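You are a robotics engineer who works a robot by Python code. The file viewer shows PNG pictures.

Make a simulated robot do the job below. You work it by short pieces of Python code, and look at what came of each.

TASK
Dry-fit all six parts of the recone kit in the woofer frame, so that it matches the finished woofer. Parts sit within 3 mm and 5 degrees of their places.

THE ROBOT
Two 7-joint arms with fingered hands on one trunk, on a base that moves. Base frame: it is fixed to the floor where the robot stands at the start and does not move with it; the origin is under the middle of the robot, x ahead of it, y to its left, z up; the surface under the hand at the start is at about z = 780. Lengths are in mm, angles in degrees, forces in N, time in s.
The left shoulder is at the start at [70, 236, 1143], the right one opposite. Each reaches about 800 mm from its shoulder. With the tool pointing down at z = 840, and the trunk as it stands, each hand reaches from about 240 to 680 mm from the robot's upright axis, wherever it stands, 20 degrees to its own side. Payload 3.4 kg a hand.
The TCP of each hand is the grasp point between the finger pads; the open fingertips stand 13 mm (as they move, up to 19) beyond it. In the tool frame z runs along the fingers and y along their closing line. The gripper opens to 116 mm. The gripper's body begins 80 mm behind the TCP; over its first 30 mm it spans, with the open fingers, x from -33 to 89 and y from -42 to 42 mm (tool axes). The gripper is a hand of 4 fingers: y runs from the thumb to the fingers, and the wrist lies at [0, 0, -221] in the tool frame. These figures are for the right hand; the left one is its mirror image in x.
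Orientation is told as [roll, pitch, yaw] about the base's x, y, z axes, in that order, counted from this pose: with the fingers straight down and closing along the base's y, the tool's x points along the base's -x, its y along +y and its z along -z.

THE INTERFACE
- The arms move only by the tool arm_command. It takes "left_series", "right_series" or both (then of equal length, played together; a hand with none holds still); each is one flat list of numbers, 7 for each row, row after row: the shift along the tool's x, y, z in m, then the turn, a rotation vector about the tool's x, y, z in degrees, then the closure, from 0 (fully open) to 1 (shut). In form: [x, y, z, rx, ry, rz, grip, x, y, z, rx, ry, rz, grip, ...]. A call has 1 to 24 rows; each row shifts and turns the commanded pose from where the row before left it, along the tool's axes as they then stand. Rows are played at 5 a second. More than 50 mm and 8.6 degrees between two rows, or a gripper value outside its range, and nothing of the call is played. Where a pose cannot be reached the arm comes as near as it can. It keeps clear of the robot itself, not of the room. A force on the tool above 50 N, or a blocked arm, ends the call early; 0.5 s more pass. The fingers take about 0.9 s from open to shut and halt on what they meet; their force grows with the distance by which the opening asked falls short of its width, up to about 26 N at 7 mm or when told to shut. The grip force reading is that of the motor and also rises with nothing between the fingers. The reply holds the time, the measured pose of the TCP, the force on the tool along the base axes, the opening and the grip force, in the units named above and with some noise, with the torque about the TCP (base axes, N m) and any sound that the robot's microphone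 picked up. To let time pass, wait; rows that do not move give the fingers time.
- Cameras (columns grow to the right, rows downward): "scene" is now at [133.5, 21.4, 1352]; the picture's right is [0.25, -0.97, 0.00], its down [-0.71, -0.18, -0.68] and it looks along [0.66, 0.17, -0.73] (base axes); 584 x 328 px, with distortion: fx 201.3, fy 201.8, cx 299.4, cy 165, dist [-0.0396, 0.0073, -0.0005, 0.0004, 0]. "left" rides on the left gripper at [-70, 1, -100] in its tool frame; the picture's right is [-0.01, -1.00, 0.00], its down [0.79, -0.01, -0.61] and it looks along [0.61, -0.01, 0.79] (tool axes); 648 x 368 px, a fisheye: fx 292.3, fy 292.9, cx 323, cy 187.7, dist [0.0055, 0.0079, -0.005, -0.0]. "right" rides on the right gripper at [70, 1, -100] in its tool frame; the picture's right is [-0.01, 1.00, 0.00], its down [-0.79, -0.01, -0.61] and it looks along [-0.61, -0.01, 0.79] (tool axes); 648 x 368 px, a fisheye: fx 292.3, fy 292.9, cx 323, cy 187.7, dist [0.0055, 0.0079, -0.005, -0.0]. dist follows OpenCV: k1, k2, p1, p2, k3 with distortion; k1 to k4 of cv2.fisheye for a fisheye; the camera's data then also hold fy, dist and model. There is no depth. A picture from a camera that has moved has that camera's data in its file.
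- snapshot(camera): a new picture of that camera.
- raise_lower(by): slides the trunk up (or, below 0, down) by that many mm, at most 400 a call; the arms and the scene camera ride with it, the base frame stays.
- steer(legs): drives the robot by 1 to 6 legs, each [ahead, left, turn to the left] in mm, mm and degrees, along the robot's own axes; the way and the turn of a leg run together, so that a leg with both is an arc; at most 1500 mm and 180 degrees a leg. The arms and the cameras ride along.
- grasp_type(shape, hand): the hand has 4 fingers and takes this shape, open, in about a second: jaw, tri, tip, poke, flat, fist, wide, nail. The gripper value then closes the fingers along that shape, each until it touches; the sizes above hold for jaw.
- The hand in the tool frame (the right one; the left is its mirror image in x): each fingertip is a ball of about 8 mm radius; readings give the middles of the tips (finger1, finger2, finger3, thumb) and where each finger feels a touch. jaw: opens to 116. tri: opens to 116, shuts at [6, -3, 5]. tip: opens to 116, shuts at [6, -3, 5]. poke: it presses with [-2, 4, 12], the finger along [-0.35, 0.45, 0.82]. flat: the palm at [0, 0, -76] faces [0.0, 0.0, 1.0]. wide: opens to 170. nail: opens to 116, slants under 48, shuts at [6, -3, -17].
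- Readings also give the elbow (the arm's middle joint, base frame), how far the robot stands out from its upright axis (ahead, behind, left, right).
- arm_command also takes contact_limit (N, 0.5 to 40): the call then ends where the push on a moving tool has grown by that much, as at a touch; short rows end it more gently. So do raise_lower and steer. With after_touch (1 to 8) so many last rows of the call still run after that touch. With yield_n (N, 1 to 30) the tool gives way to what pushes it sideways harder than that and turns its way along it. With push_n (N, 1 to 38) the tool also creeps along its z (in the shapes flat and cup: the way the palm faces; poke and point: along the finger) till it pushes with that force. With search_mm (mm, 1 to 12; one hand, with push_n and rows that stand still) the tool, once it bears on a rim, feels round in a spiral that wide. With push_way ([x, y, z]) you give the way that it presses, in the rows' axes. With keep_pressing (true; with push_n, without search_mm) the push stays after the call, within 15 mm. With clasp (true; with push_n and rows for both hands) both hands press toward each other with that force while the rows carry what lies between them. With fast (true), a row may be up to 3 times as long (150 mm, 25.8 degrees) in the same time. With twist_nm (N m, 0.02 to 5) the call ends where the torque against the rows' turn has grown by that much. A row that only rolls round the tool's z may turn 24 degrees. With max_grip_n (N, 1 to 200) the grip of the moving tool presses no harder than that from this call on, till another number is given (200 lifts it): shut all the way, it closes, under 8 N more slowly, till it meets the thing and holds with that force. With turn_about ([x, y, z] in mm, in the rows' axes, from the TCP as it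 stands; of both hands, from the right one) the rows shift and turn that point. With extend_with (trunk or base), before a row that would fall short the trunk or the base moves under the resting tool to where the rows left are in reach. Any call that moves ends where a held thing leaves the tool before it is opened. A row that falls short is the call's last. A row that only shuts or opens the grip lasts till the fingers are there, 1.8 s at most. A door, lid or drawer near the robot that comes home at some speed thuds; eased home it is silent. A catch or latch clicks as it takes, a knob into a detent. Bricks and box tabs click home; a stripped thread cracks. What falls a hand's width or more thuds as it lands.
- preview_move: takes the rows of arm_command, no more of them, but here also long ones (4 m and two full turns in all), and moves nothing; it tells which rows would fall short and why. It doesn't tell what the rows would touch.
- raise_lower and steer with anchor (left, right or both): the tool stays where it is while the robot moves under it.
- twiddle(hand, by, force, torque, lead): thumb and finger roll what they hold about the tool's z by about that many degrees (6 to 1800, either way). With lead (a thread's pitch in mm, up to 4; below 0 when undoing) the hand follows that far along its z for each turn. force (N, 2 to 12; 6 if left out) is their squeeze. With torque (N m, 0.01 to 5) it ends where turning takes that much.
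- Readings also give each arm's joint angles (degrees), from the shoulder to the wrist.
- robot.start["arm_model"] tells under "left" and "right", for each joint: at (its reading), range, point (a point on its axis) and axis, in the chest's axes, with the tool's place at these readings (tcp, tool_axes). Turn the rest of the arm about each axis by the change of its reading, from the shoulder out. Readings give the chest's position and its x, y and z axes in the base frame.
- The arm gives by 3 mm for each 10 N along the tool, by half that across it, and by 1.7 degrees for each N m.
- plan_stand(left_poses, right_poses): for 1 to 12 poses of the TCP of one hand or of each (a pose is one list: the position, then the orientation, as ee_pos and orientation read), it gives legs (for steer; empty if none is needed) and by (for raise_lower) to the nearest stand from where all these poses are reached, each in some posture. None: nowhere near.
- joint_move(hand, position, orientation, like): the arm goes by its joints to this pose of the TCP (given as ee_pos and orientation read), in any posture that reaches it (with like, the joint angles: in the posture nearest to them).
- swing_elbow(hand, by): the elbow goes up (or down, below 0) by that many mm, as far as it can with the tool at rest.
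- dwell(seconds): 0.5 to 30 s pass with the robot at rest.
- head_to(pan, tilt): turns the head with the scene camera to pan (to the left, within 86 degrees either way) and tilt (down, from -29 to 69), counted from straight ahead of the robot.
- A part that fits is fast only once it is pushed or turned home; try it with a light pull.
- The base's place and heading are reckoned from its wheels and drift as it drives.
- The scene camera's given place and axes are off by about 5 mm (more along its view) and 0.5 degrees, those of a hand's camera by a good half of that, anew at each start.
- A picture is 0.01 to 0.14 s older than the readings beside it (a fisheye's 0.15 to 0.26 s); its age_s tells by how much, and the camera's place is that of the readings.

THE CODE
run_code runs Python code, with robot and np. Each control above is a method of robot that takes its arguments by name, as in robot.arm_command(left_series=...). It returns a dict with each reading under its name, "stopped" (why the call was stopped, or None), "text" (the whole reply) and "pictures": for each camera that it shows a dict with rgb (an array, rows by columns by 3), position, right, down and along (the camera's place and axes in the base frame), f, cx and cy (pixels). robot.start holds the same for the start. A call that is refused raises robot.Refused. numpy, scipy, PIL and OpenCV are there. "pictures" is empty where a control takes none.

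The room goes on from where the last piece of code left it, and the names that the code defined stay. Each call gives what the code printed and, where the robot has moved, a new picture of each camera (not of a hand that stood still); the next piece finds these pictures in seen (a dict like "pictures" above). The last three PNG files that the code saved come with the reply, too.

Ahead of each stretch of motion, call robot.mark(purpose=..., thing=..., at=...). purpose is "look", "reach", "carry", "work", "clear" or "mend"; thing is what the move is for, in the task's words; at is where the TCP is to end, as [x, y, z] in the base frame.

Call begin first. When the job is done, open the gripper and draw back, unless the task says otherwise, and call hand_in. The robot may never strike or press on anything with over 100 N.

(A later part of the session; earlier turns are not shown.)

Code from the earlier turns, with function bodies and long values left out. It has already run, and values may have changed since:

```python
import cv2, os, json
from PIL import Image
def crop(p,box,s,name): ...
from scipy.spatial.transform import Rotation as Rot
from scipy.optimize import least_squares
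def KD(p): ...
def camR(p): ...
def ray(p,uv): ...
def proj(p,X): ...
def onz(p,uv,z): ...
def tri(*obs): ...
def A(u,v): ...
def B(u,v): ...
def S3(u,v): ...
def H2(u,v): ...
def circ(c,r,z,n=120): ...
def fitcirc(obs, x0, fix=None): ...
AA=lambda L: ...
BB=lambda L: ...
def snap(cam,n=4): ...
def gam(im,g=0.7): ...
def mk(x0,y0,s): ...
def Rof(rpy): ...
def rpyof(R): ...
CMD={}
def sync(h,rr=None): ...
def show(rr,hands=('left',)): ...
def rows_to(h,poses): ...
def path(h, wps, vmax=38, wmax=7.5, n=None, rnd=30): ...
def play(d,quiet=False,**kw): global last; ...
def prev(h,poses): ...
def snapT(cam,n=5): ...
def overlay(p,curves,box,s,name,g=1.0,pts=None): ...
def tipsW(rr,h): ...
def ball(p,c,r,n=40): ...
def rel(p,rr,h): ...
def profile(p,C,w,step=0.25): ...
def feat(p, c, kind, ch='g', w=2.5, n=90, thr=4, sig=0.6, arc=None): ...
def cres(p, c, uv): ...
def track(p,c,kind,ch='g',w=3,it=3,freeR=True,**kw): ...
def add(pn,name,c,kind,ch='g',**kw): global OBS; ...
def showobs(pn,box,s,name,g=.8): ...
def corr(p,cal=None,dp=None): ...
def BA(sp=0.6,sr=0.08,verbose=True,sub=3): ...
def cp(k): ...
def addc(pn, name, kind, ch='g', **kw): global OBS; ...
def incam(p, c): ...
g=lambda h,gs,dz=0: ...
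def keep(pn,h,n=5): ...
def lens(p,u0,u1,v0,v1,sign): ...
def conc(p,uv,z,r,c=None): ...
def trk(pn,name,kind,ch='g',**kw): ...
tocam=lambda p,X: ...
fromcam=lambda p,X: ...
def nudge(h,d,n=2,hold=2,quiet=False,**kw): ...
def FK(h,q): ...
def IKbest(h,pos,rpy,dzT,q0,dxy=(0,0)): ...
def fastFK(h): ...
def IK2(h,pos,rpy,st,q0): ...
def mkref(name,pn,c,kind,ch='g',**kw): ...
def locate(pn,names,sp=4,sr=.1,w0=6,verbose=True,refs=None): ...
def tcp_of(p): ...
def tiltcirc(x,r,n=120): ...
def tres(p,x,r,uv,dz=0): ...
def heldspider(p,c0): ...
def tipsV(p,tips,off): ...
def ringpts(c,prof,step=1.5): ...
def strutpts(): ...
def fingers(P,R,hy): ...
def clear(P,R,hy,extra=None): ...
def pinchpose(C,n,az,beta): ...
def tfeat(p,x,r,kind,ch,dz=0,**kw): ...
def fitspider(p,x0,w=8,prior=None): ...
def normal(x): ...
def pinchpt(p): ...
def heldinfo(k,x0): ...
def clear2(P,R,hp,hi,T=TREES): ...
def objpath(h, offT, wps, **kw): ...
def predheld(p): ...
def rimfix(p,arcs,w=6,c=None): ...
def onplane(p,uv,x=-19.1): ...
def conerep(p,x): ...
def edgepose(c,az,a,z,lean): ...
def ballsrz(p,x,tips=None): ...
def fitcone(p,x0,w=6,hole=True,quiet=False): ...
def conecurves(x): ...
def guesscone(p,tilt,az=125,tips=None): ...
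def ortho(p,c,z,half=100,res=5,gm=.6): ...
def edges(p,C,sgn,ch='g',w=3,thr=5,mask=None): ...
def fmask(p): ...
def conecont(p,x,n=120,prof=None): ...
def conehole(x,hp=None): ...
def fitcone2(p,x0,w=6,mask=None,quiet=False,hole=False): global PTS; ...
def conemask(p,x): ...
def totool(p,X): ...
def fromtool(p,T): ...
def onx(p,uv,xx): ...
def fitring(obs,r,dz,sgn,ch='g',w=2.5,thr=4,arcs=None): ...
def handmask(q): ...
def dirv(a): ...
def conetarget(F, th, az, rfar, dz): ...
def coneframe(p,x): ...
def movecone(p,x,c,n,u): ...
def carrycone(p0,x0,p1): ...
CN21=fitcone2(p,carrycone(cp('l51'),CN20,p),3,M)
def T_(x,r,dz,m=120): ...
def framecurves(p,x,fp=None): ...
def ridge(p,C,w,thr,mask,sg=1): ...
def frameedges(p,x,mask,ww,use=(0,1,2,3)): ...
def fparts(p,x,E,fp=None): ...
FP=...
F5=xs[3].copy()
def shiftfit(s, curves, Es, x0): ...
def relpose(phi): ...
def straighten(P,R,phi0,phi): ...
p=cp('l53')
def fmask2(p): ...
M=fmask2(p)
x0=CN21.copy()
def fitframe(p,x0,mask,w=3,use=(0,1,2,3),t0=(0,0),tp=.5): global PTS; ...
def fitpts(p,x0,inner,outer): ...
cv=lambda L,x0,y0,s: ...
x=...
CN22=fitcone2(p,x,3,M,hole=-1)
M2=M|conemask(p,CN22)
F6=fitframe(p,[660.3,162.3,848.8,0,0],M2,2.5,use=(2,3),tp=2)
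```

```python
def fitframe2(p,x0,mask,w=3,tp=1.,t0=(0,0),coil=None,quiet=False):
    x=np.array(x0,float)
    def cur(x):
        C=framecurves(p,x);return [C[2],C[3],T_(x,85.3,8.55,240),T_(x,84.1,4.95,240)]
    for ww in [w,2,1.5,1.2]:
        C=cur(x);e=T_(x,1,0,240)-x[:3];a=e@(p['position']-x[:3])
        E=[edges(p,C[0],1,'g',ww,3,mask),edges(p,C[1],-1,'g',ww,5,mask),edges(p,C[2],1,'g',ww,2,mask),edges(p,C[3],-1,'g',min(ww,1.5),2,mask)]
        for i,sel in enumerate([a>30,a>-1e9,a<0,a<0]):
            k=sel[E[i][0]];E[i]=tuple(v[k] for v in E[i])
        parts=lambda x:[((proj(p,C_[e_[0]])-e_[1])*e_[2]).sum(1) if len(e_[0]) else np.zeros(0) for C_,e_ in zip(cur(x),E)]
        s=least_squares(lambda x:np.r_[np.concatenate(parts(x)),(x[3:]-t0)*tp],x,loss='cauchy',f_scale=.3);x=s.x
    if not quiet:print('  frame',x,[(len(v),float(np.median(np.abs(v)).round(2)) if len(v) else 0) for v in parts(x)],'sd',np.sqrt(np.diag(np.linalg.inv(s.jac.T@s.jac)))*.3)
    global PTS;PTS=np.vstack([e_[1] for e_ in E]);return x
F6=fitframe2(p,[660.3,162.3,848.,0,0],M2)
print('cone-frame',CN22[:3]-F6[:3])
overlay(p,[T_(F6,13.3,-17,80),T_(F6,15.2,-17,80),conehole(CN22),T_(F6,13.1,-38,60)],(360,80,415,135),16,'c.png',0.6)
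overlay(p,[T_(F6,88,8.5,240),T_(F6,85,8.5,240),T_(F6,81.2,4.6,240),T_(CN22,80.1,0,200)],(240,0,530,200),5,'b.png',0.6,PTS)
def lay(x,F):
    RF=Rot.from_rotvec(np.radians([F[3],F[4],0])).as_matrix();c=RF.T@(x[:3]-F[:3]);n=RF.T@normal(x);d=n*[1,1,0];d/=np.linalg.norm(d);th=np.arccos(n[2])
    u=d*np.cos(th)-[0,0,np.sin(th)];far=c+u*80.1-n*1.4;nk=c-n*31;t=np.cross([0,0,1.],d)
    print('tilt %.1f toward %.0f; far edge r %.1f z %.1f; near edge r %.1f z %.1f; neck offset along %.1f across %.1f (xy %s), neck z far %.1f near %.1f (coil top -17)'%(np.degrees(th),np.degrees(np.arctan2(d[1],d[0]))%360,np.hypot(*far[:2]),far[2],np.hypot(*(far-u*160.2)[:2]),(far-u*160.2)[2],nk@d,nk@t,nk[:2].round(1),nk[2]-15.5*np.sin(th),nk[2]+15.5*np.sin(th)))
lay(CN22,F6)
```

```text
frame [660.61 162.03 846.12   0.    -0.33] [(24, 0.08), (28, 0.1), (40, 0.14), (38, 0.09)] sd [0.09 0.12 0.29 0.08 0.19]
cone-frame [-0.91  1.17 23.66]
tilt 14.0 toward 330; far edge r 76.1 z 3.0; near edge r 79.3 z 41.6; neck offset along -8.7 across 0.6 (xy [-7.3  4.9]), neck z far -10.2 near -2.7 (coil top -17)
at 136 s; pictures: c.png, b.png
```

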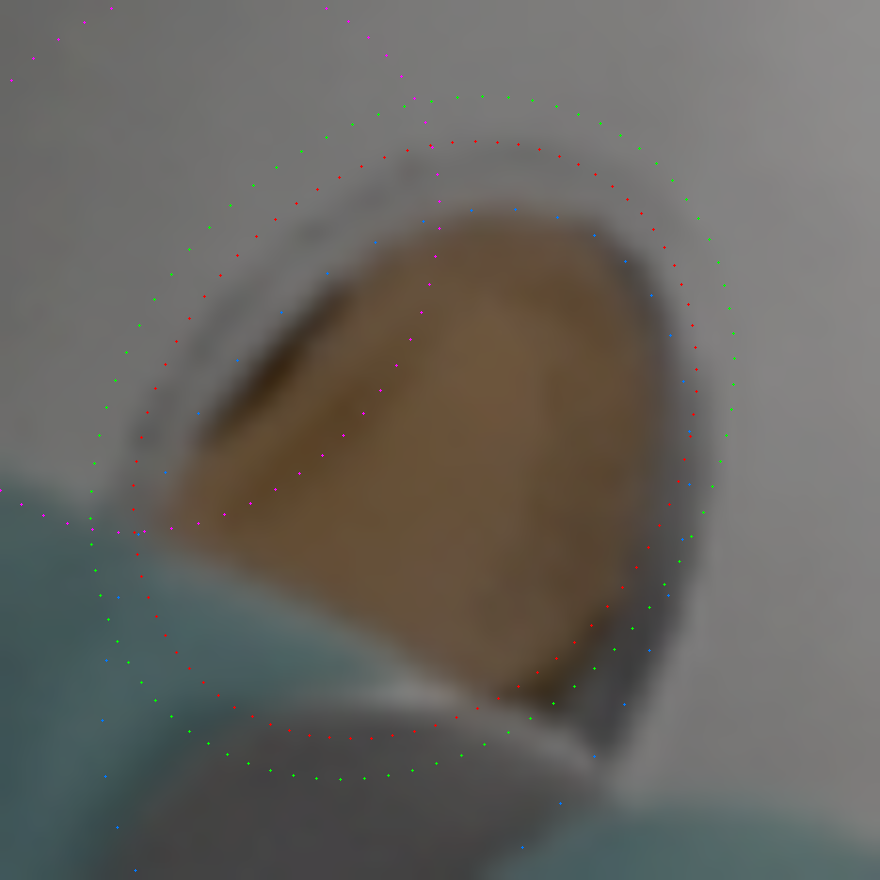

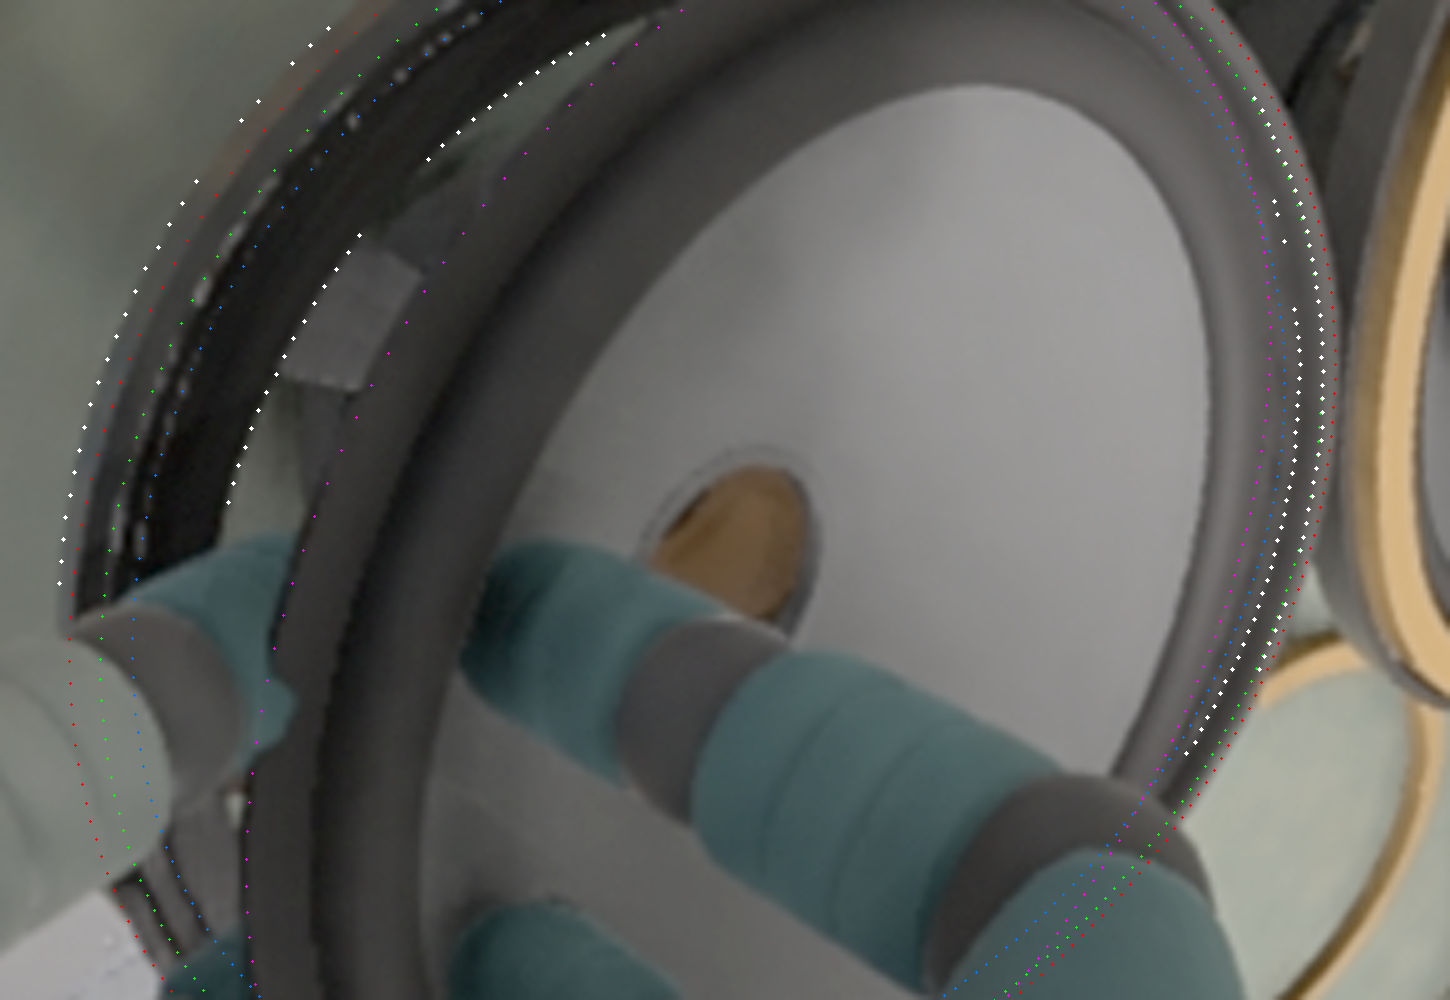

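```python
def movecone(p,x,c,n):
    n0=normal(x);ax=np.cross(n0,n);Q=Rot.from_rotvec(ax/max(np.linalg.norm(ax),1e-9)*np.arcsin(np.linalg.norm(ax))).as_matrix()
    T=tcp_of(p);Tn=c+Q@(T-x[:3])
    return CMD['left']['p']+(Tn-T),Q@CMD['left']['R']
c,n,u=conetarget(F6,9.0,330,80.6,-1.6)
P,R=movecone(p,CN22,c,n);print(P-CMD['left']['p'],rpyof(R))
pl=path('left',[(P,rpyof(R),1.)],n=6)
robot.mark(purpose='carry',thing='cone',at=list(map(float,P)))
r=play({'left':pl+[pl[-1]]*3},contact_limit=3)
p=keep('l54','left');Image.fromarray(gam(p['rgb'],.7)).resize((1296,736),Image.LANCZOS).save('a.png')
p=cp('l54');CN23=fitcone2(p,carrycone(cp('l53'),CN22,p),4,M,hole=-1);conerep(p,CN23)
M2=M|conemask(p,CN23);F7=fitframe2(p,F6,M2,4);lay(CN23,F7)
overlay(p,[T_(F7,88,8.5,240),T_(F7,85,8.5,240),*conecont(p,CN23)],(240,0,530,200),5,'b.png',0.6,PTS)
overlay(p,[T_(F7,13.3,-17,80),T_(F7,15.2,-17,80),conehole(CN23)],(360,80,415,135),16,'c.png',0.6)
```

```text
[  1.18  -1.36 -12.14] [-24.4    1.07  56.54]
t 138.0 stopped: None
   left_ee_pos: [608.4, 199.2, 875.1]
   left_orientation: [-24.6, 1.1, 56.5]
   left_wrist_force: [0.2, -0.6, 3.1]
   left_mean force: [0.23, 0.25, 3.26]
   left_wrist_torque: [-0.13, -0.18, 0.01]
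   left_width: 5.5
   left_grasp_force: 3.2
   left_shape: jaw
   left_fingertips: [[-18.2, 9.9, 3.9], [19.4, 11.3, 4.0], [18.7, -9.8, 3.6], [-17.8, -9.4, 4.8]]
   left_touch: [[-17.4, 12.4, -9.2], [17.6, 12.7, -9.3], [19.9, -4.4, 6.5], [-19.8, -6.0, 7.0]]
   left_joint angles: [63.1, 90.8, -113.9, 134.5, 31.2, -34.9, -138.8]
   left_elbow: [395.5, 451.4, 1260.6]
   left joints allow a turn about the tool's z of: [30.0, -310.0]
left measured-commanded [-0.87  1.72  1.72]
  cone [663.57 161.22 864.25   4.5    7.38] [92, 28, 13] 0.07 tilt 8.6
centre in tool [ -0.18 -52.52  37.21] normal in tool [  0.96 -31.5  -47.85]
  frame [661.41 161.41 847.44   0.09  -0.04] [(28, 0.13), (24, 0.24), (41, 0.1), (0, 0)] sd [0.08 0.09 0.14 0.1  0.11]
tilt 8.6 toward 329; far edge r 80.9 z 3.4; near edge r 77.5 z 27.5; neck offset along -2.7 across 1.0 (xy [-1.8  2.2]), neck z far -16.2 near -11.5 (coil top -17)
at 138 s; pictures: scene, left, a.png, b.png, c.png
```

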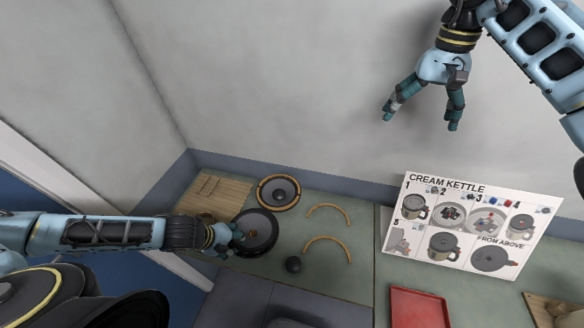

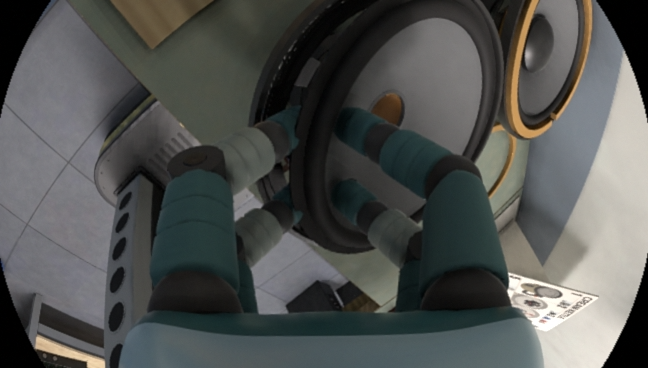

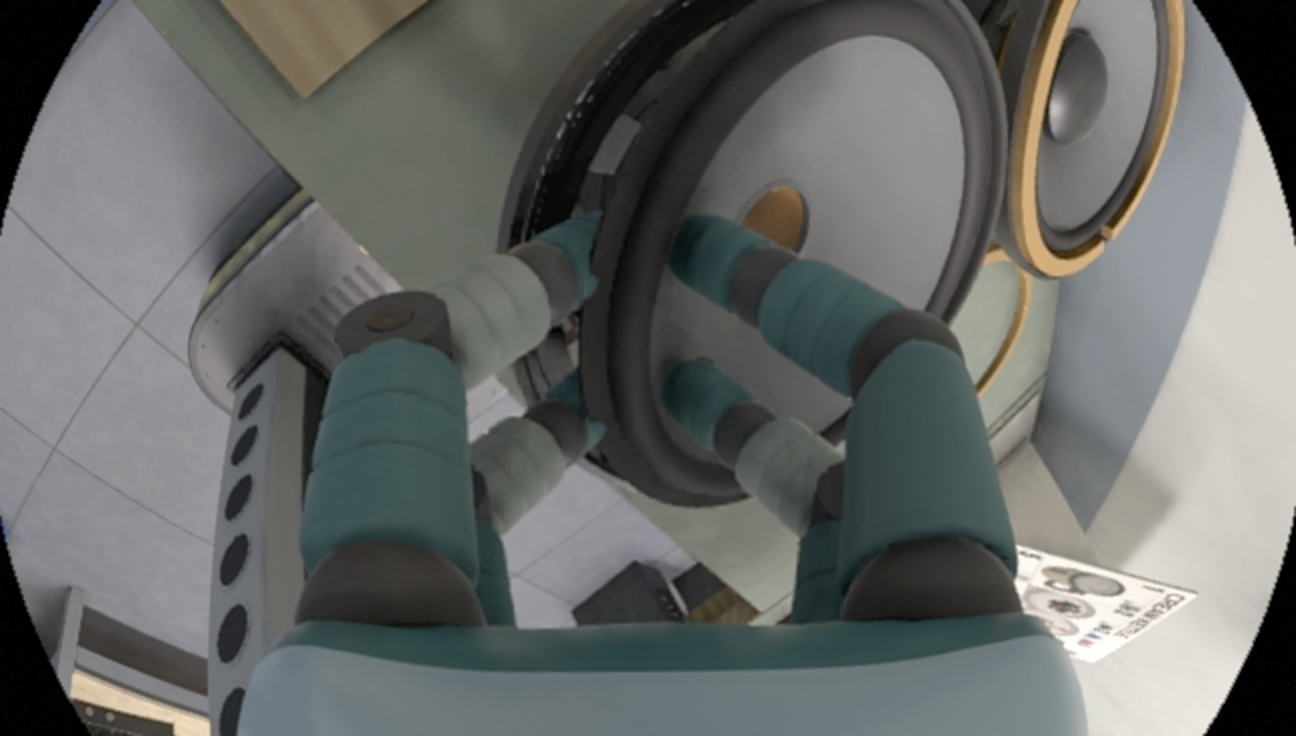

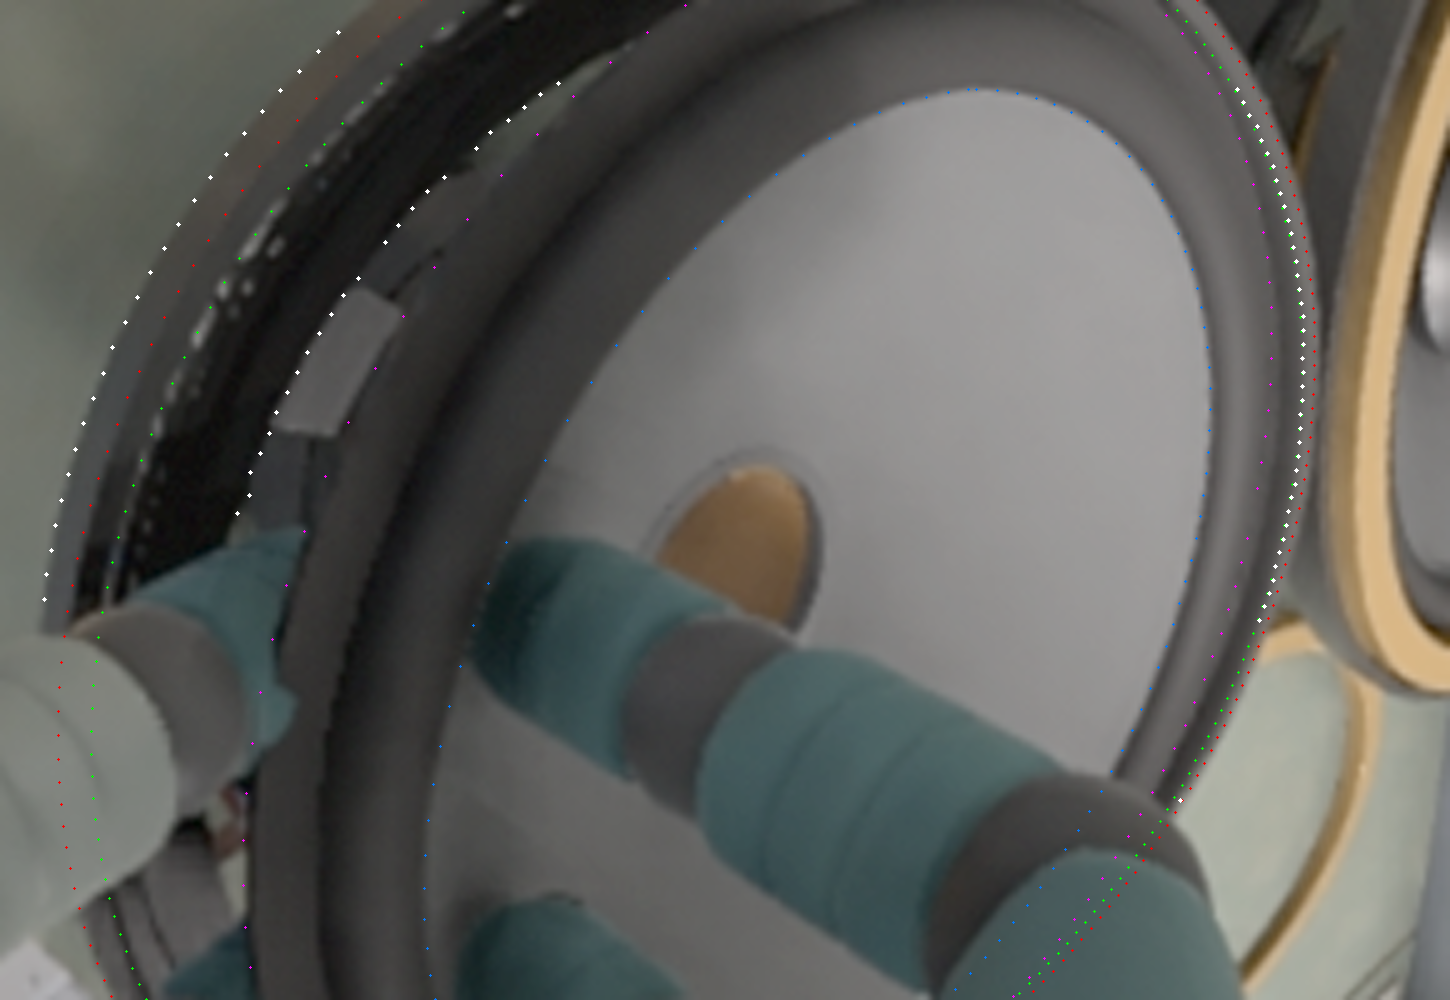

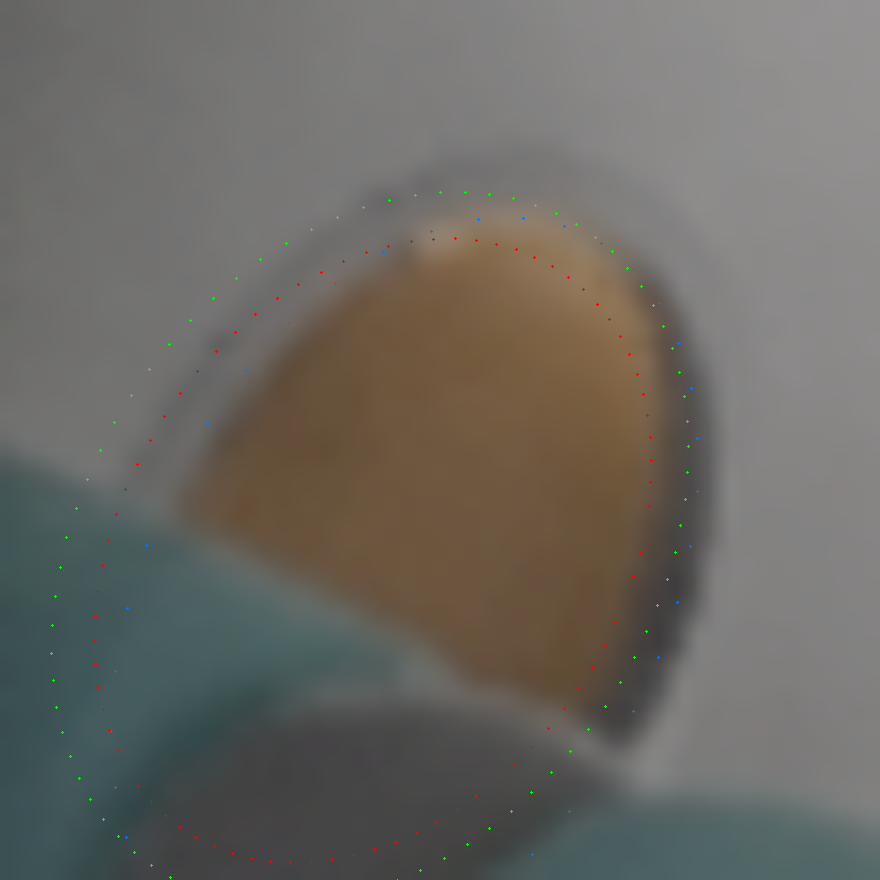

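```python
HG=np.array([0,14.3,-4.7])
def necktarget(F,th,az,along,zfar,across=0):
    RF=Rot.from_rotvec(np.radians([F[3],F[4],0])).as_matrix();d=dirv(az);t=np.radians(th)
    n=np.array([0,0,np.cos(t)])+d*np.sin(t);nk=d*along+dirv(az+90)*across+[0,0,zfar+15.5*np.sin(t)]
    return F[:3]+RF@(nk+n*31),RF@n
def relean(P,R,d):
    h=P+R@HG;R2=R@Rot.from_rotvec([np.radians(d),0,0]).as_matrix();return h-R2@HG,R2
Pa,Ra=relean(*movecone(p,CN23,*necktarget(F7,6.0,329,-2.6,-16.2,0.3)),1.5)
Pb,Rb=relean(*movecone(p,CN23,*necktarget(F7,6.0,329,0.4,-16.2,0.0)),1.5)
print(Pa-CMD['left']['p'],Pb-Pa,rpyof(Ra))
pl=path('left',[(Pa,rpyof(Ra),1.)],n=3)+[(Pa+(Pb-Pa)*t,Rb,1.) for t in(.35,.7,1)]
robot.mark(purpose='carry',thing='cone',at=list(map(float,Pb)))
r=play({'left':pl+[pl[-1]]*3},contact_limit=4)
p=keep('l55','left')
p=cp('l55');CN24=fitcone2(p,carrycone(cp('l54'),CN23,p),4,M,hole=-1);conerep(p,CN24)
M2=M|conemask(p,CN24);F8=fitframe2(p,F7,M2,4);lay(CN24,F8)
overlay(p,[T_(F8,88,8.5,240),T_(F8,85,8.5,240),*conecont(p,CN24)],(240,0,530,200),5,'b.png',0.6,PTS)
overlay(p,[T_(F8,13.3,-17,80),T_(F8,15.2,-17,80),conehole(CN24)],(360,80,415,135),16,'c.png',0.6)
```

```text
[-1.93  0.39 -3.09] [ 2.42 -1.8  -0.  ] [-28.53   0.91  56.49]
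t 140.0 stopped: None
   left_ee_pos: [610.1, 196.7, 871.9]
   left_orientation: [-28.7, 0.8, 56.4]
   left_wrist_force: [-0.2, -0.4, 1.5]
   left_mean force: [-0.04, 0.0, 2.57]
   left_wrist_torque: [-0.09, -0.15, 0.0]
   left_width: 5.7
   left_grasp_force: 2.7
   left_shape: jaw
   left_fingertips: [[-19.0, 11.0, 4.2], [19.4, 11.3, 4.0], [19.6, -9.9, 4.8], [-17.8, -9.4, 4.8]]
   left_touch: [[-18.5, 11.9, -10.1], [18.2, 12.9, -8.7], [19.3, -4.9, 7.2], [-20.3, -5.3, 7.6]]
   left_joint angles: [61.4, 91.5, -115.4, 134.1, 20.9, -30.4, -131.6]
   left_elbow: [391.7, 452.7, 1262.3]
   left joints allow a turn about the tool's z of: [40.0, -300.0]
left measured-commanded [0.34 0.63 1.61]
  cone [664.85 161.73 863.34   3.87   5.13] [86, 40, 13] 0.09 tilt 6.4
centre in tool [ -0.54 -51.84  38.83] normal in tool [  1.28 -32.95 -46.86]
  frame [662.01 162.32 847.31  -1.24   0.31] [(28, 0.1), (26, 0.13), (21, 0.38), (0, 0)] sd [0.12 0.16 0.21 0.17 0.16]
tilt 7.0 toward 313; far edge r 81.9 z 4.9; near edge r 77.1 z 24.4; neck offset along -1.2 across 1.4 (xy [0.1 1.8]), neck z far -16.6 near -12.8 (coil top -17)
at 140 s; pictures: scene, left, b.png, c.png
```

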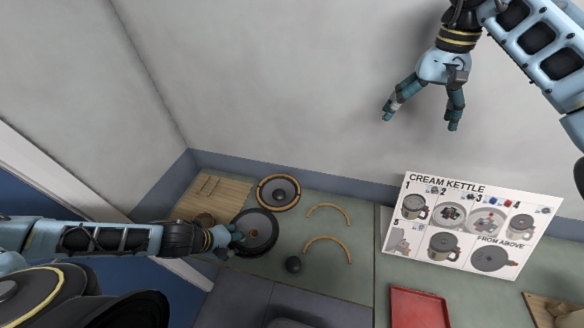

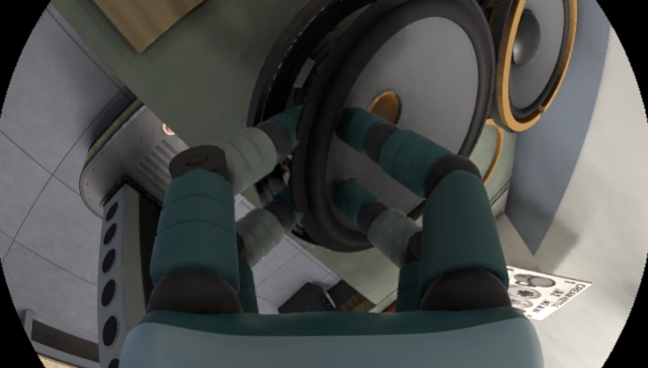

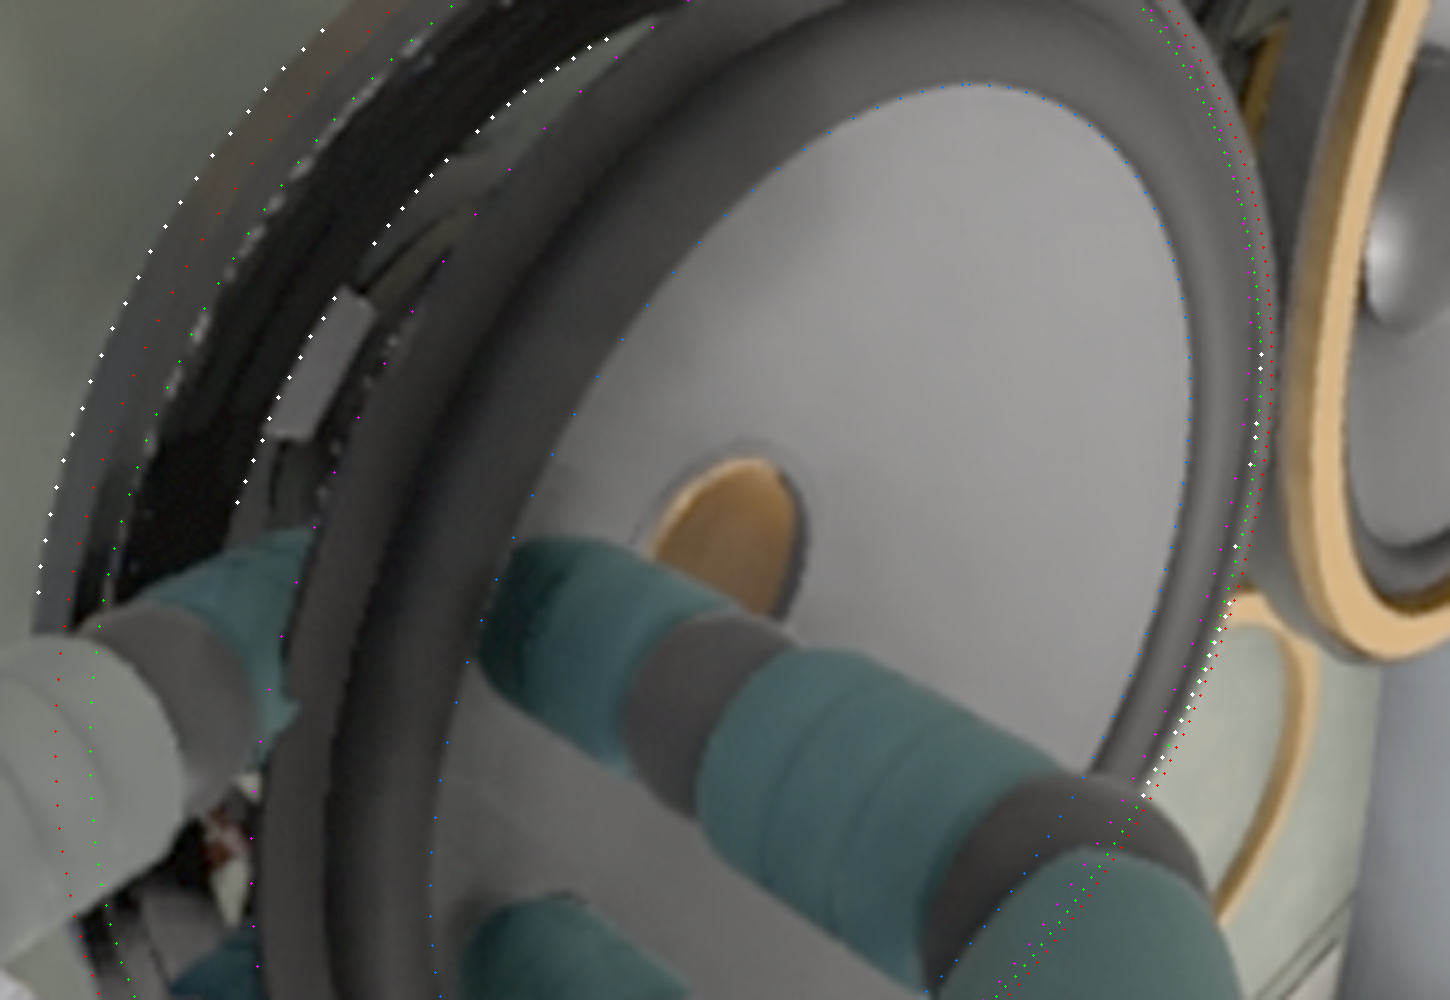

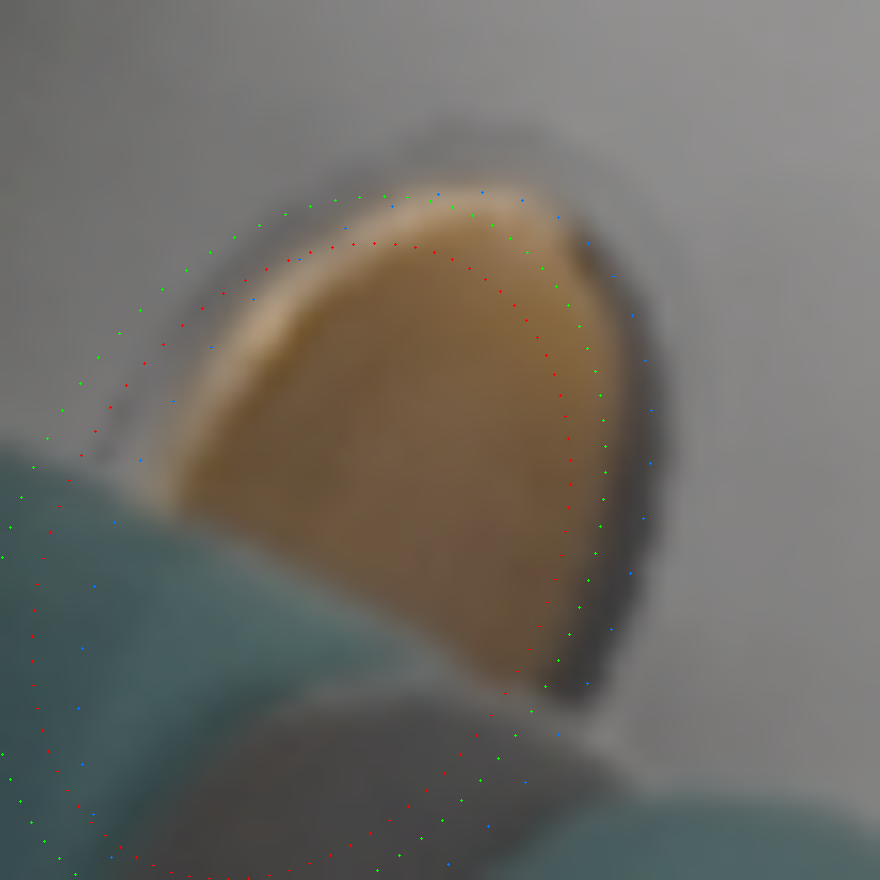

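```python
def fitcoil(p,z,c0,pts):
    f=lambda v:cres(p,np.array([v[0],v[1],z,14.2]),np.array(pts))
    s=least_squares(f,c0[:2]);return s.x,np.abs(s.fun).max()
pts=cv([(168,470),(205,390),(265,315),(330,255),(400,215),(480,200),(540,225),(585,295)],360,80,16)
F8=fitframe2(p,[662.,162.,847.5,0.1,-.1],M2,2,tp=10,t0=(.1,-.1));lay(CN24,F8)
n=normal(CN24);nk=CN24[:3]-31*n;zf=nk[2]-15.5*np.sin(np.radians(6.4));print('neck',nk,zf)
for dz in(-1.5,-.75,0,.75,1.5):
    c_,e_=fitcoil(p,zf+dz,nk,pts);d=nk[:2]-c_;print(dz,c_,e_,'along',d@dirv(325)[:2],'across',d@dirv(55)[:2])
c_,e_=fitcoil(p,zf-.5,nk,pts)
overlay(p,[circ(c_,13.3,zf-.5),circ(c_,15.2,zf-.5),conehole(CN24),T_(CN24,15.5,-31,60)],(360,80,415,135),16,'c.png',0.6)
print(p['position']-nk)
```

```text
frame [662.25 162.58 847.41  -0.88  -0.1 ] [(26, 0.11), (27, 0.11), (16, 0.2), (0, 0)] sd [0.1  0.19 0.22 0.16 0.03]
tilt 7.1 toward 318; far edge r 82.0 z 4.7; near edge r 77.0 z 24.4; neck offset along -1.1 across 1.0 (xy [-0.2  1.5]), neck z far -16.8 near -13.0 (coil top -17)
neck [662.08 163.82 832.53] 830.8062312296412
-1.5 [666.03 158.36] 1.8543354121351547 along -6.364792897153284 across 2.202952591715515
-0.75 [665.66 159.  ] 1.886360942465437 along -5.695518127387854 across 1.8932234357882016
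0 [665.29 159.64] 1.9182735895855707 along -5.026245474194084 across 1.5833616891998759
0.75 [664.92 160.27] 1.95007360717632 along -4.356977861844331 across 1.2733642696125071
1.5 [664.55 160.91] 1.9817612314515451 along -3.687718061236647 across 0.9632280668618702
[-53.2  119.74 125.84]
at 140 s; pictures: c.png
```

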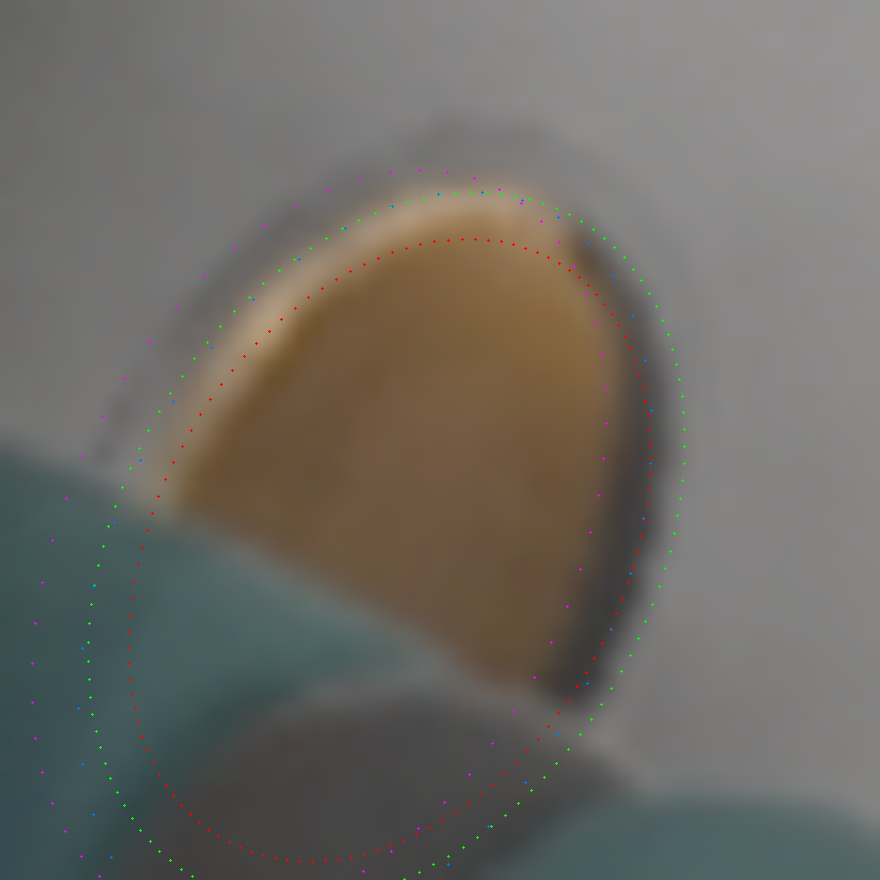

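```python
r=play({'left':g('left',[1.]*6)},max_grip_n=1)
p=keep('l56','left')
p=cp('l56');CN25=fitcone2(p,carrycone(cp('l55'),CN24,p),4,M,hole=-1);conerep(p,CN25)
M2=M|conemask(p,CN25);F9=fitframe2(p,F8,M2,2,tp=10,t0=(.1,-.1));lay(CN25,F9)
overlay(p,[T_(F9,88,8.5,240),T_(F9,85,8.5,240),*conecont(p,CN25)],(240,0,530,200),5,'b.png',0.6,PTS)
overlay(p,[T_(F9,13.3,-17,80),T_(F9,15.2,-17,80),conehole(CN25)],(360,80,415,135),16,'c.png',0.6)
```

```text
t 142.0 stopped: None
   left_ee_pos: [611.1, 196.3, 870.2]
   left_orientation: [-28.5, 0.9, 56.4]
   left_wrist_force: [-0.7, -0.2, 1.7]
   left_mean force: [-0.17, 0.25, 1.49]
   left_wrist_torque: [-0.07, -0.08, -0.01]
   left_width: 6.7
   left_grasp_force: 1.4
   left_shape: jaw
   left_fingertips: [[-19.3, 10.5, 5.2], [19.1, 12.6, 3.5], [19.3, -11.3, 4.8], [-19.5, -11.2, 3.5]]
   left_touch: [[-18.1, 13.5, -9.9], [17.3, 12.9, -9.6], [19.3, -4.9, 7.3], [-20.6, -5.1, 7.0]]
   left_joint angles: [61.3, 91.2, -115.4, 133.9, 20.8, -30.5, -131.4]
   left_elbow: [393.7, 451.9, 1260.5]
   left joints allow a turn about the tool's z of: [40.0, -300.0]
left measured-commanded [ 1.34  0.23 -0.09]
  cone [663.5  160.28 862.04   3.46   5.25] [92, 36, 13] 0.1 tilt 6.3
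centre in tool [ -0.87 -51.62  38.29] normal in tool [  0.94 -32.67 -47.06]
  frame [662.08 160.81 845.04   0.11  -2.01] [(27, 0.07), (24, 0.11), (17, 0.23), (0, 0)] sd [0.1  0.1  0.16 0.04 0.12]
tilt 8.0 toward 335; far edge r 81.2 z 4.4; near edge r 77.5 z 26.7; neck offset along -2.3 across 0.4 (xy [-1.9  1.3]), neck z far -15.9 near -11.6 (coil top -17)
at 142 s; pictures: scene, b.png, c.png
```

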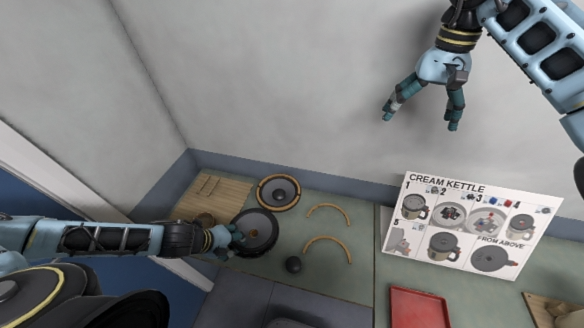

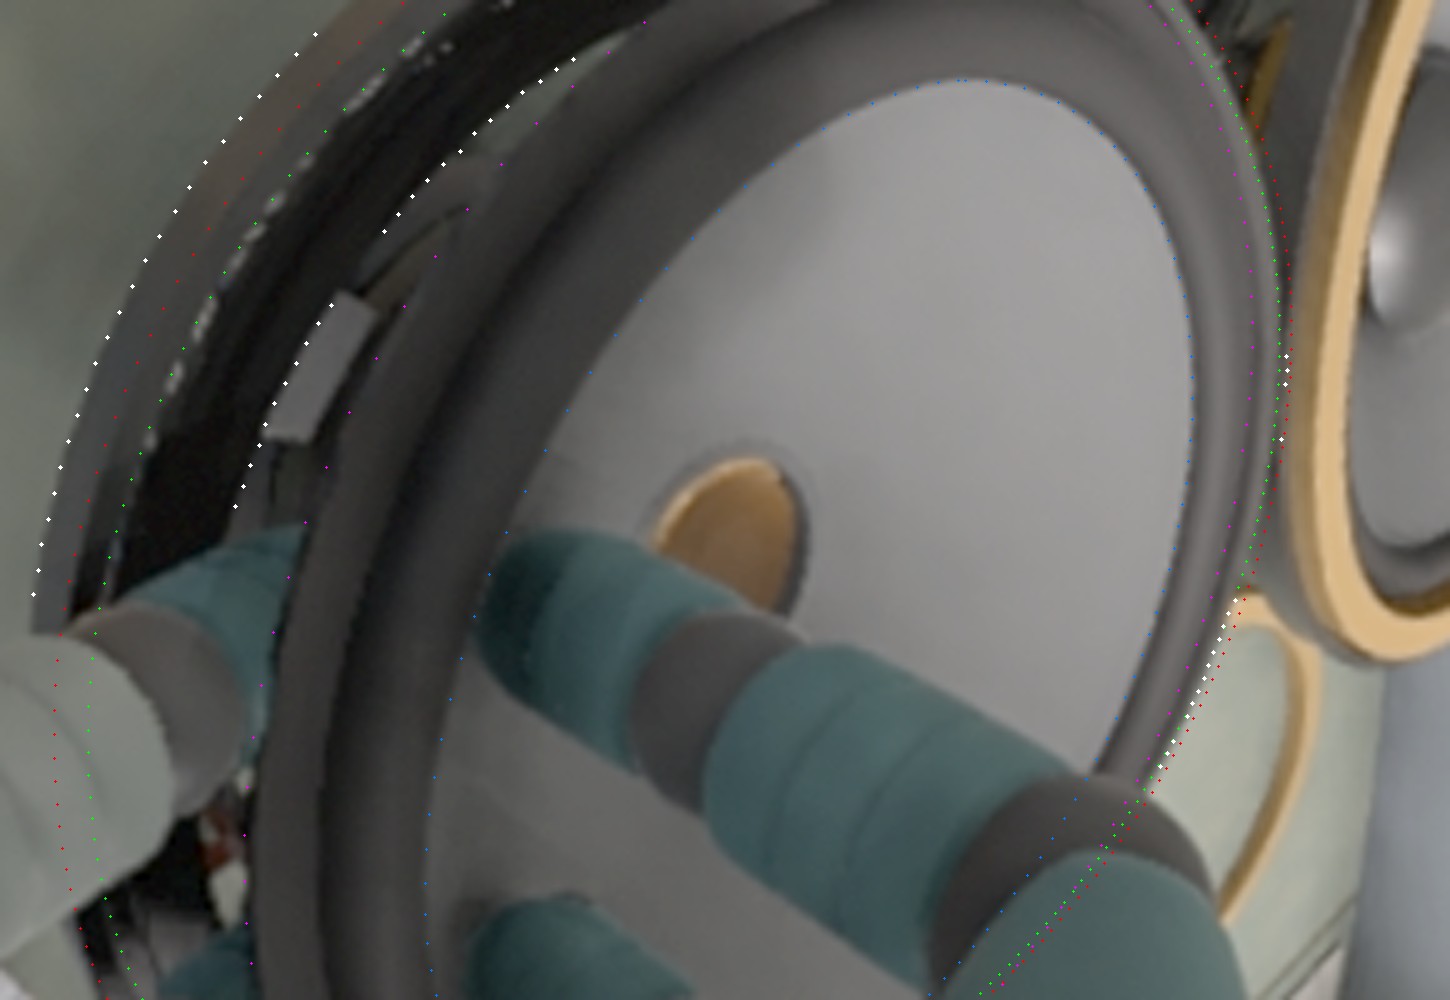

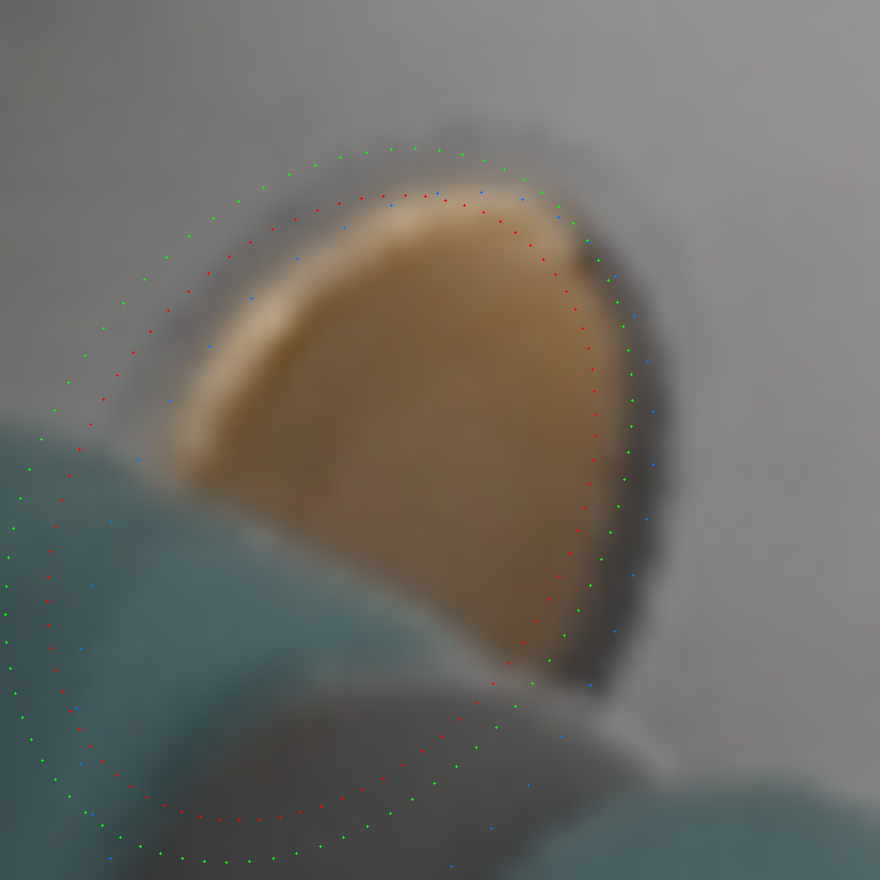

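```python
def fitframe3(p,x0,mask,w=3,tp=1.,t0=(0,0),quiet=False,extra=()):
    x=np.array(x0,float)
    def cur(x):
        C=framecurves(p,x);return [C[2],C[3],C[2],C[2]]
    a_=p['rgb'].astype(float)
    for ww in [w,2,1.5,1.2]:
        C=cur(x);e=T_(x,1,0,240)-x[:3];a=e@(p['position']-x[:3])
        E=[edges(p,C[0],1,'g',ww,3,mask),edges(p,C[1],-1,'g',ww,5,mask),edges(p,C[2],1,'g',ww,12,mask),edges(p,C[2],-1,'g',ww,3,mask)]
        for i,sel in enumerate([a>30,a>-1e9,a<30,a<30]):
            k=sel[E[i][0]];E[i]=tuple(v[k] for v in E[i])
        # far side: bright table behind, or the dark body of the finished woofer
        U=E[2][1]+E[2][2]*3;k=np.array([a_[int(v),int(u),1]>a_[int(v),int(u),0] for u,v in U],bool);E[2]=tuple(v[k] for v in E[2])
        U=E[3][1]+E[3][2]*2;k=np.array([0<=v and a_[int(v),int(u)].mean()<45 for u,v in U],bool);E[3]=tuple(v[k] for v in E[3])
        parts=lambda x:[((proj(p,C_[e_[0]])-e_[1])*e_[2]).sum(1) if len(e_[0]) else np.zeros(0) for C_,e_ in zip(cur(x),E)]
        s=least_squares(lambda x:np.r_[np.concatenate(parts(x)),np.repeat((x[3:]-t0)*tp/5,25)],x,loss='cauchy',f_scale=.3);x=s.x
    if not quiet:print('  frame',x,[(len(v),float(np.median(np.abs(v)).round(2)) if len(v) else 0) for v in parts(x)],'sd',np.sqrt(np.diag(np.linalg.inv(s.jac.T@s.jac)))*.3)
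    global PTS;PTS=np.vstack([e_[1] for e_ in E]);return x
for k,x,F0 in [('l53',CN22,F6),('l54',CN23,F7),('l55',CN24,[662.,162.,847.5,0,0]),('l56',CN25,[661,161,846.5,0,0])]:
    q=cp(k);m=M.copy();mm=np.zeros(m.shape,np.uint8);cv2.fillPoly(mm,[proj(q,conecont(q,x)[1]).round().astype(np.int32)],1);m|=mm>0
    print(k);Fk=fitframe3(q,F0,m,3,tp=.7);lay(x,Fk)
F9=Fk
overlay(p,[T_(F9,88,8.5,240),T_(F9,85,8.5,240),*conecont(p,CN25)],(240,0,530,200),5,'b.png',0.6,PTS)
s=keep('s7','scene',12);crop(gam(s['rgb'],.6),(210,195,295,270),12,'c.png')
```

```text
l53
  frame [660.81 162.18 846.23   0.23  -0.79] [(24, 0.09), (31, 0.11), (12, 0.06), (40, 0.11)] sd [0.09 0.09 0.24 0.07 0.16]
tilt 14.3 toward 332; far edge r 76.1 z 2.5; near edge r 79.2 z 41.9; neck offset along -8.9 across 0.6 (xy [-7.5  4.7]), neck z far -10.3 near -2.7 (coil top -17)
l54
  frame [661.82 161.29 846.97   0.18  -0.78] [(25, 0.13), (27, 0.1), (12, 0.13), (36, 0.14)] sd [0.12 0.12 0.25 0.07 0.15]
tilt 9.2 toward 332; far edge r 80.6 z 3.0; near edge r 77.5 z 28.7; neck offset along -3.2 across 0.9 (xy [-2.4  2.3]), neck z far -15.8 near -10.9 (coil top -17)
l55
  frame [662.75 162.92 846.65   0.2   -0.78] [(24, 0.12), (26, 0.11), (12, 0.1), (35, 0.12)] sd [0.15 0.13 0.26 0.07 0.14]
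tilt 7.0 toward 328; far edge r 81.9 z 5.6; near edge r 77.1 z 25.0; neck offset along -1.2 across 0.3 (xy [-0.9  0.8]), neck z far -16.0 near -12.2 (coil top -17)
l56
  frame [661.21 161.04 845.37   0.22  -0.74] [(24, 0.08), (29, 0.1), (14, 0.05), (34, 0.09)] sd [0.09 0.08 0.14 0.06 0.09]
tilt 6.8 toward 332; far edge r 81.9 z 5.7; near edge r 77.2 z 24.8; neck offset along -1.1 across 0.6 (xy [-0.7  1.1]), neck z far -16.0 near -12.3 (coil top -17)
at 142 s; pictures: b.png, c.png
```

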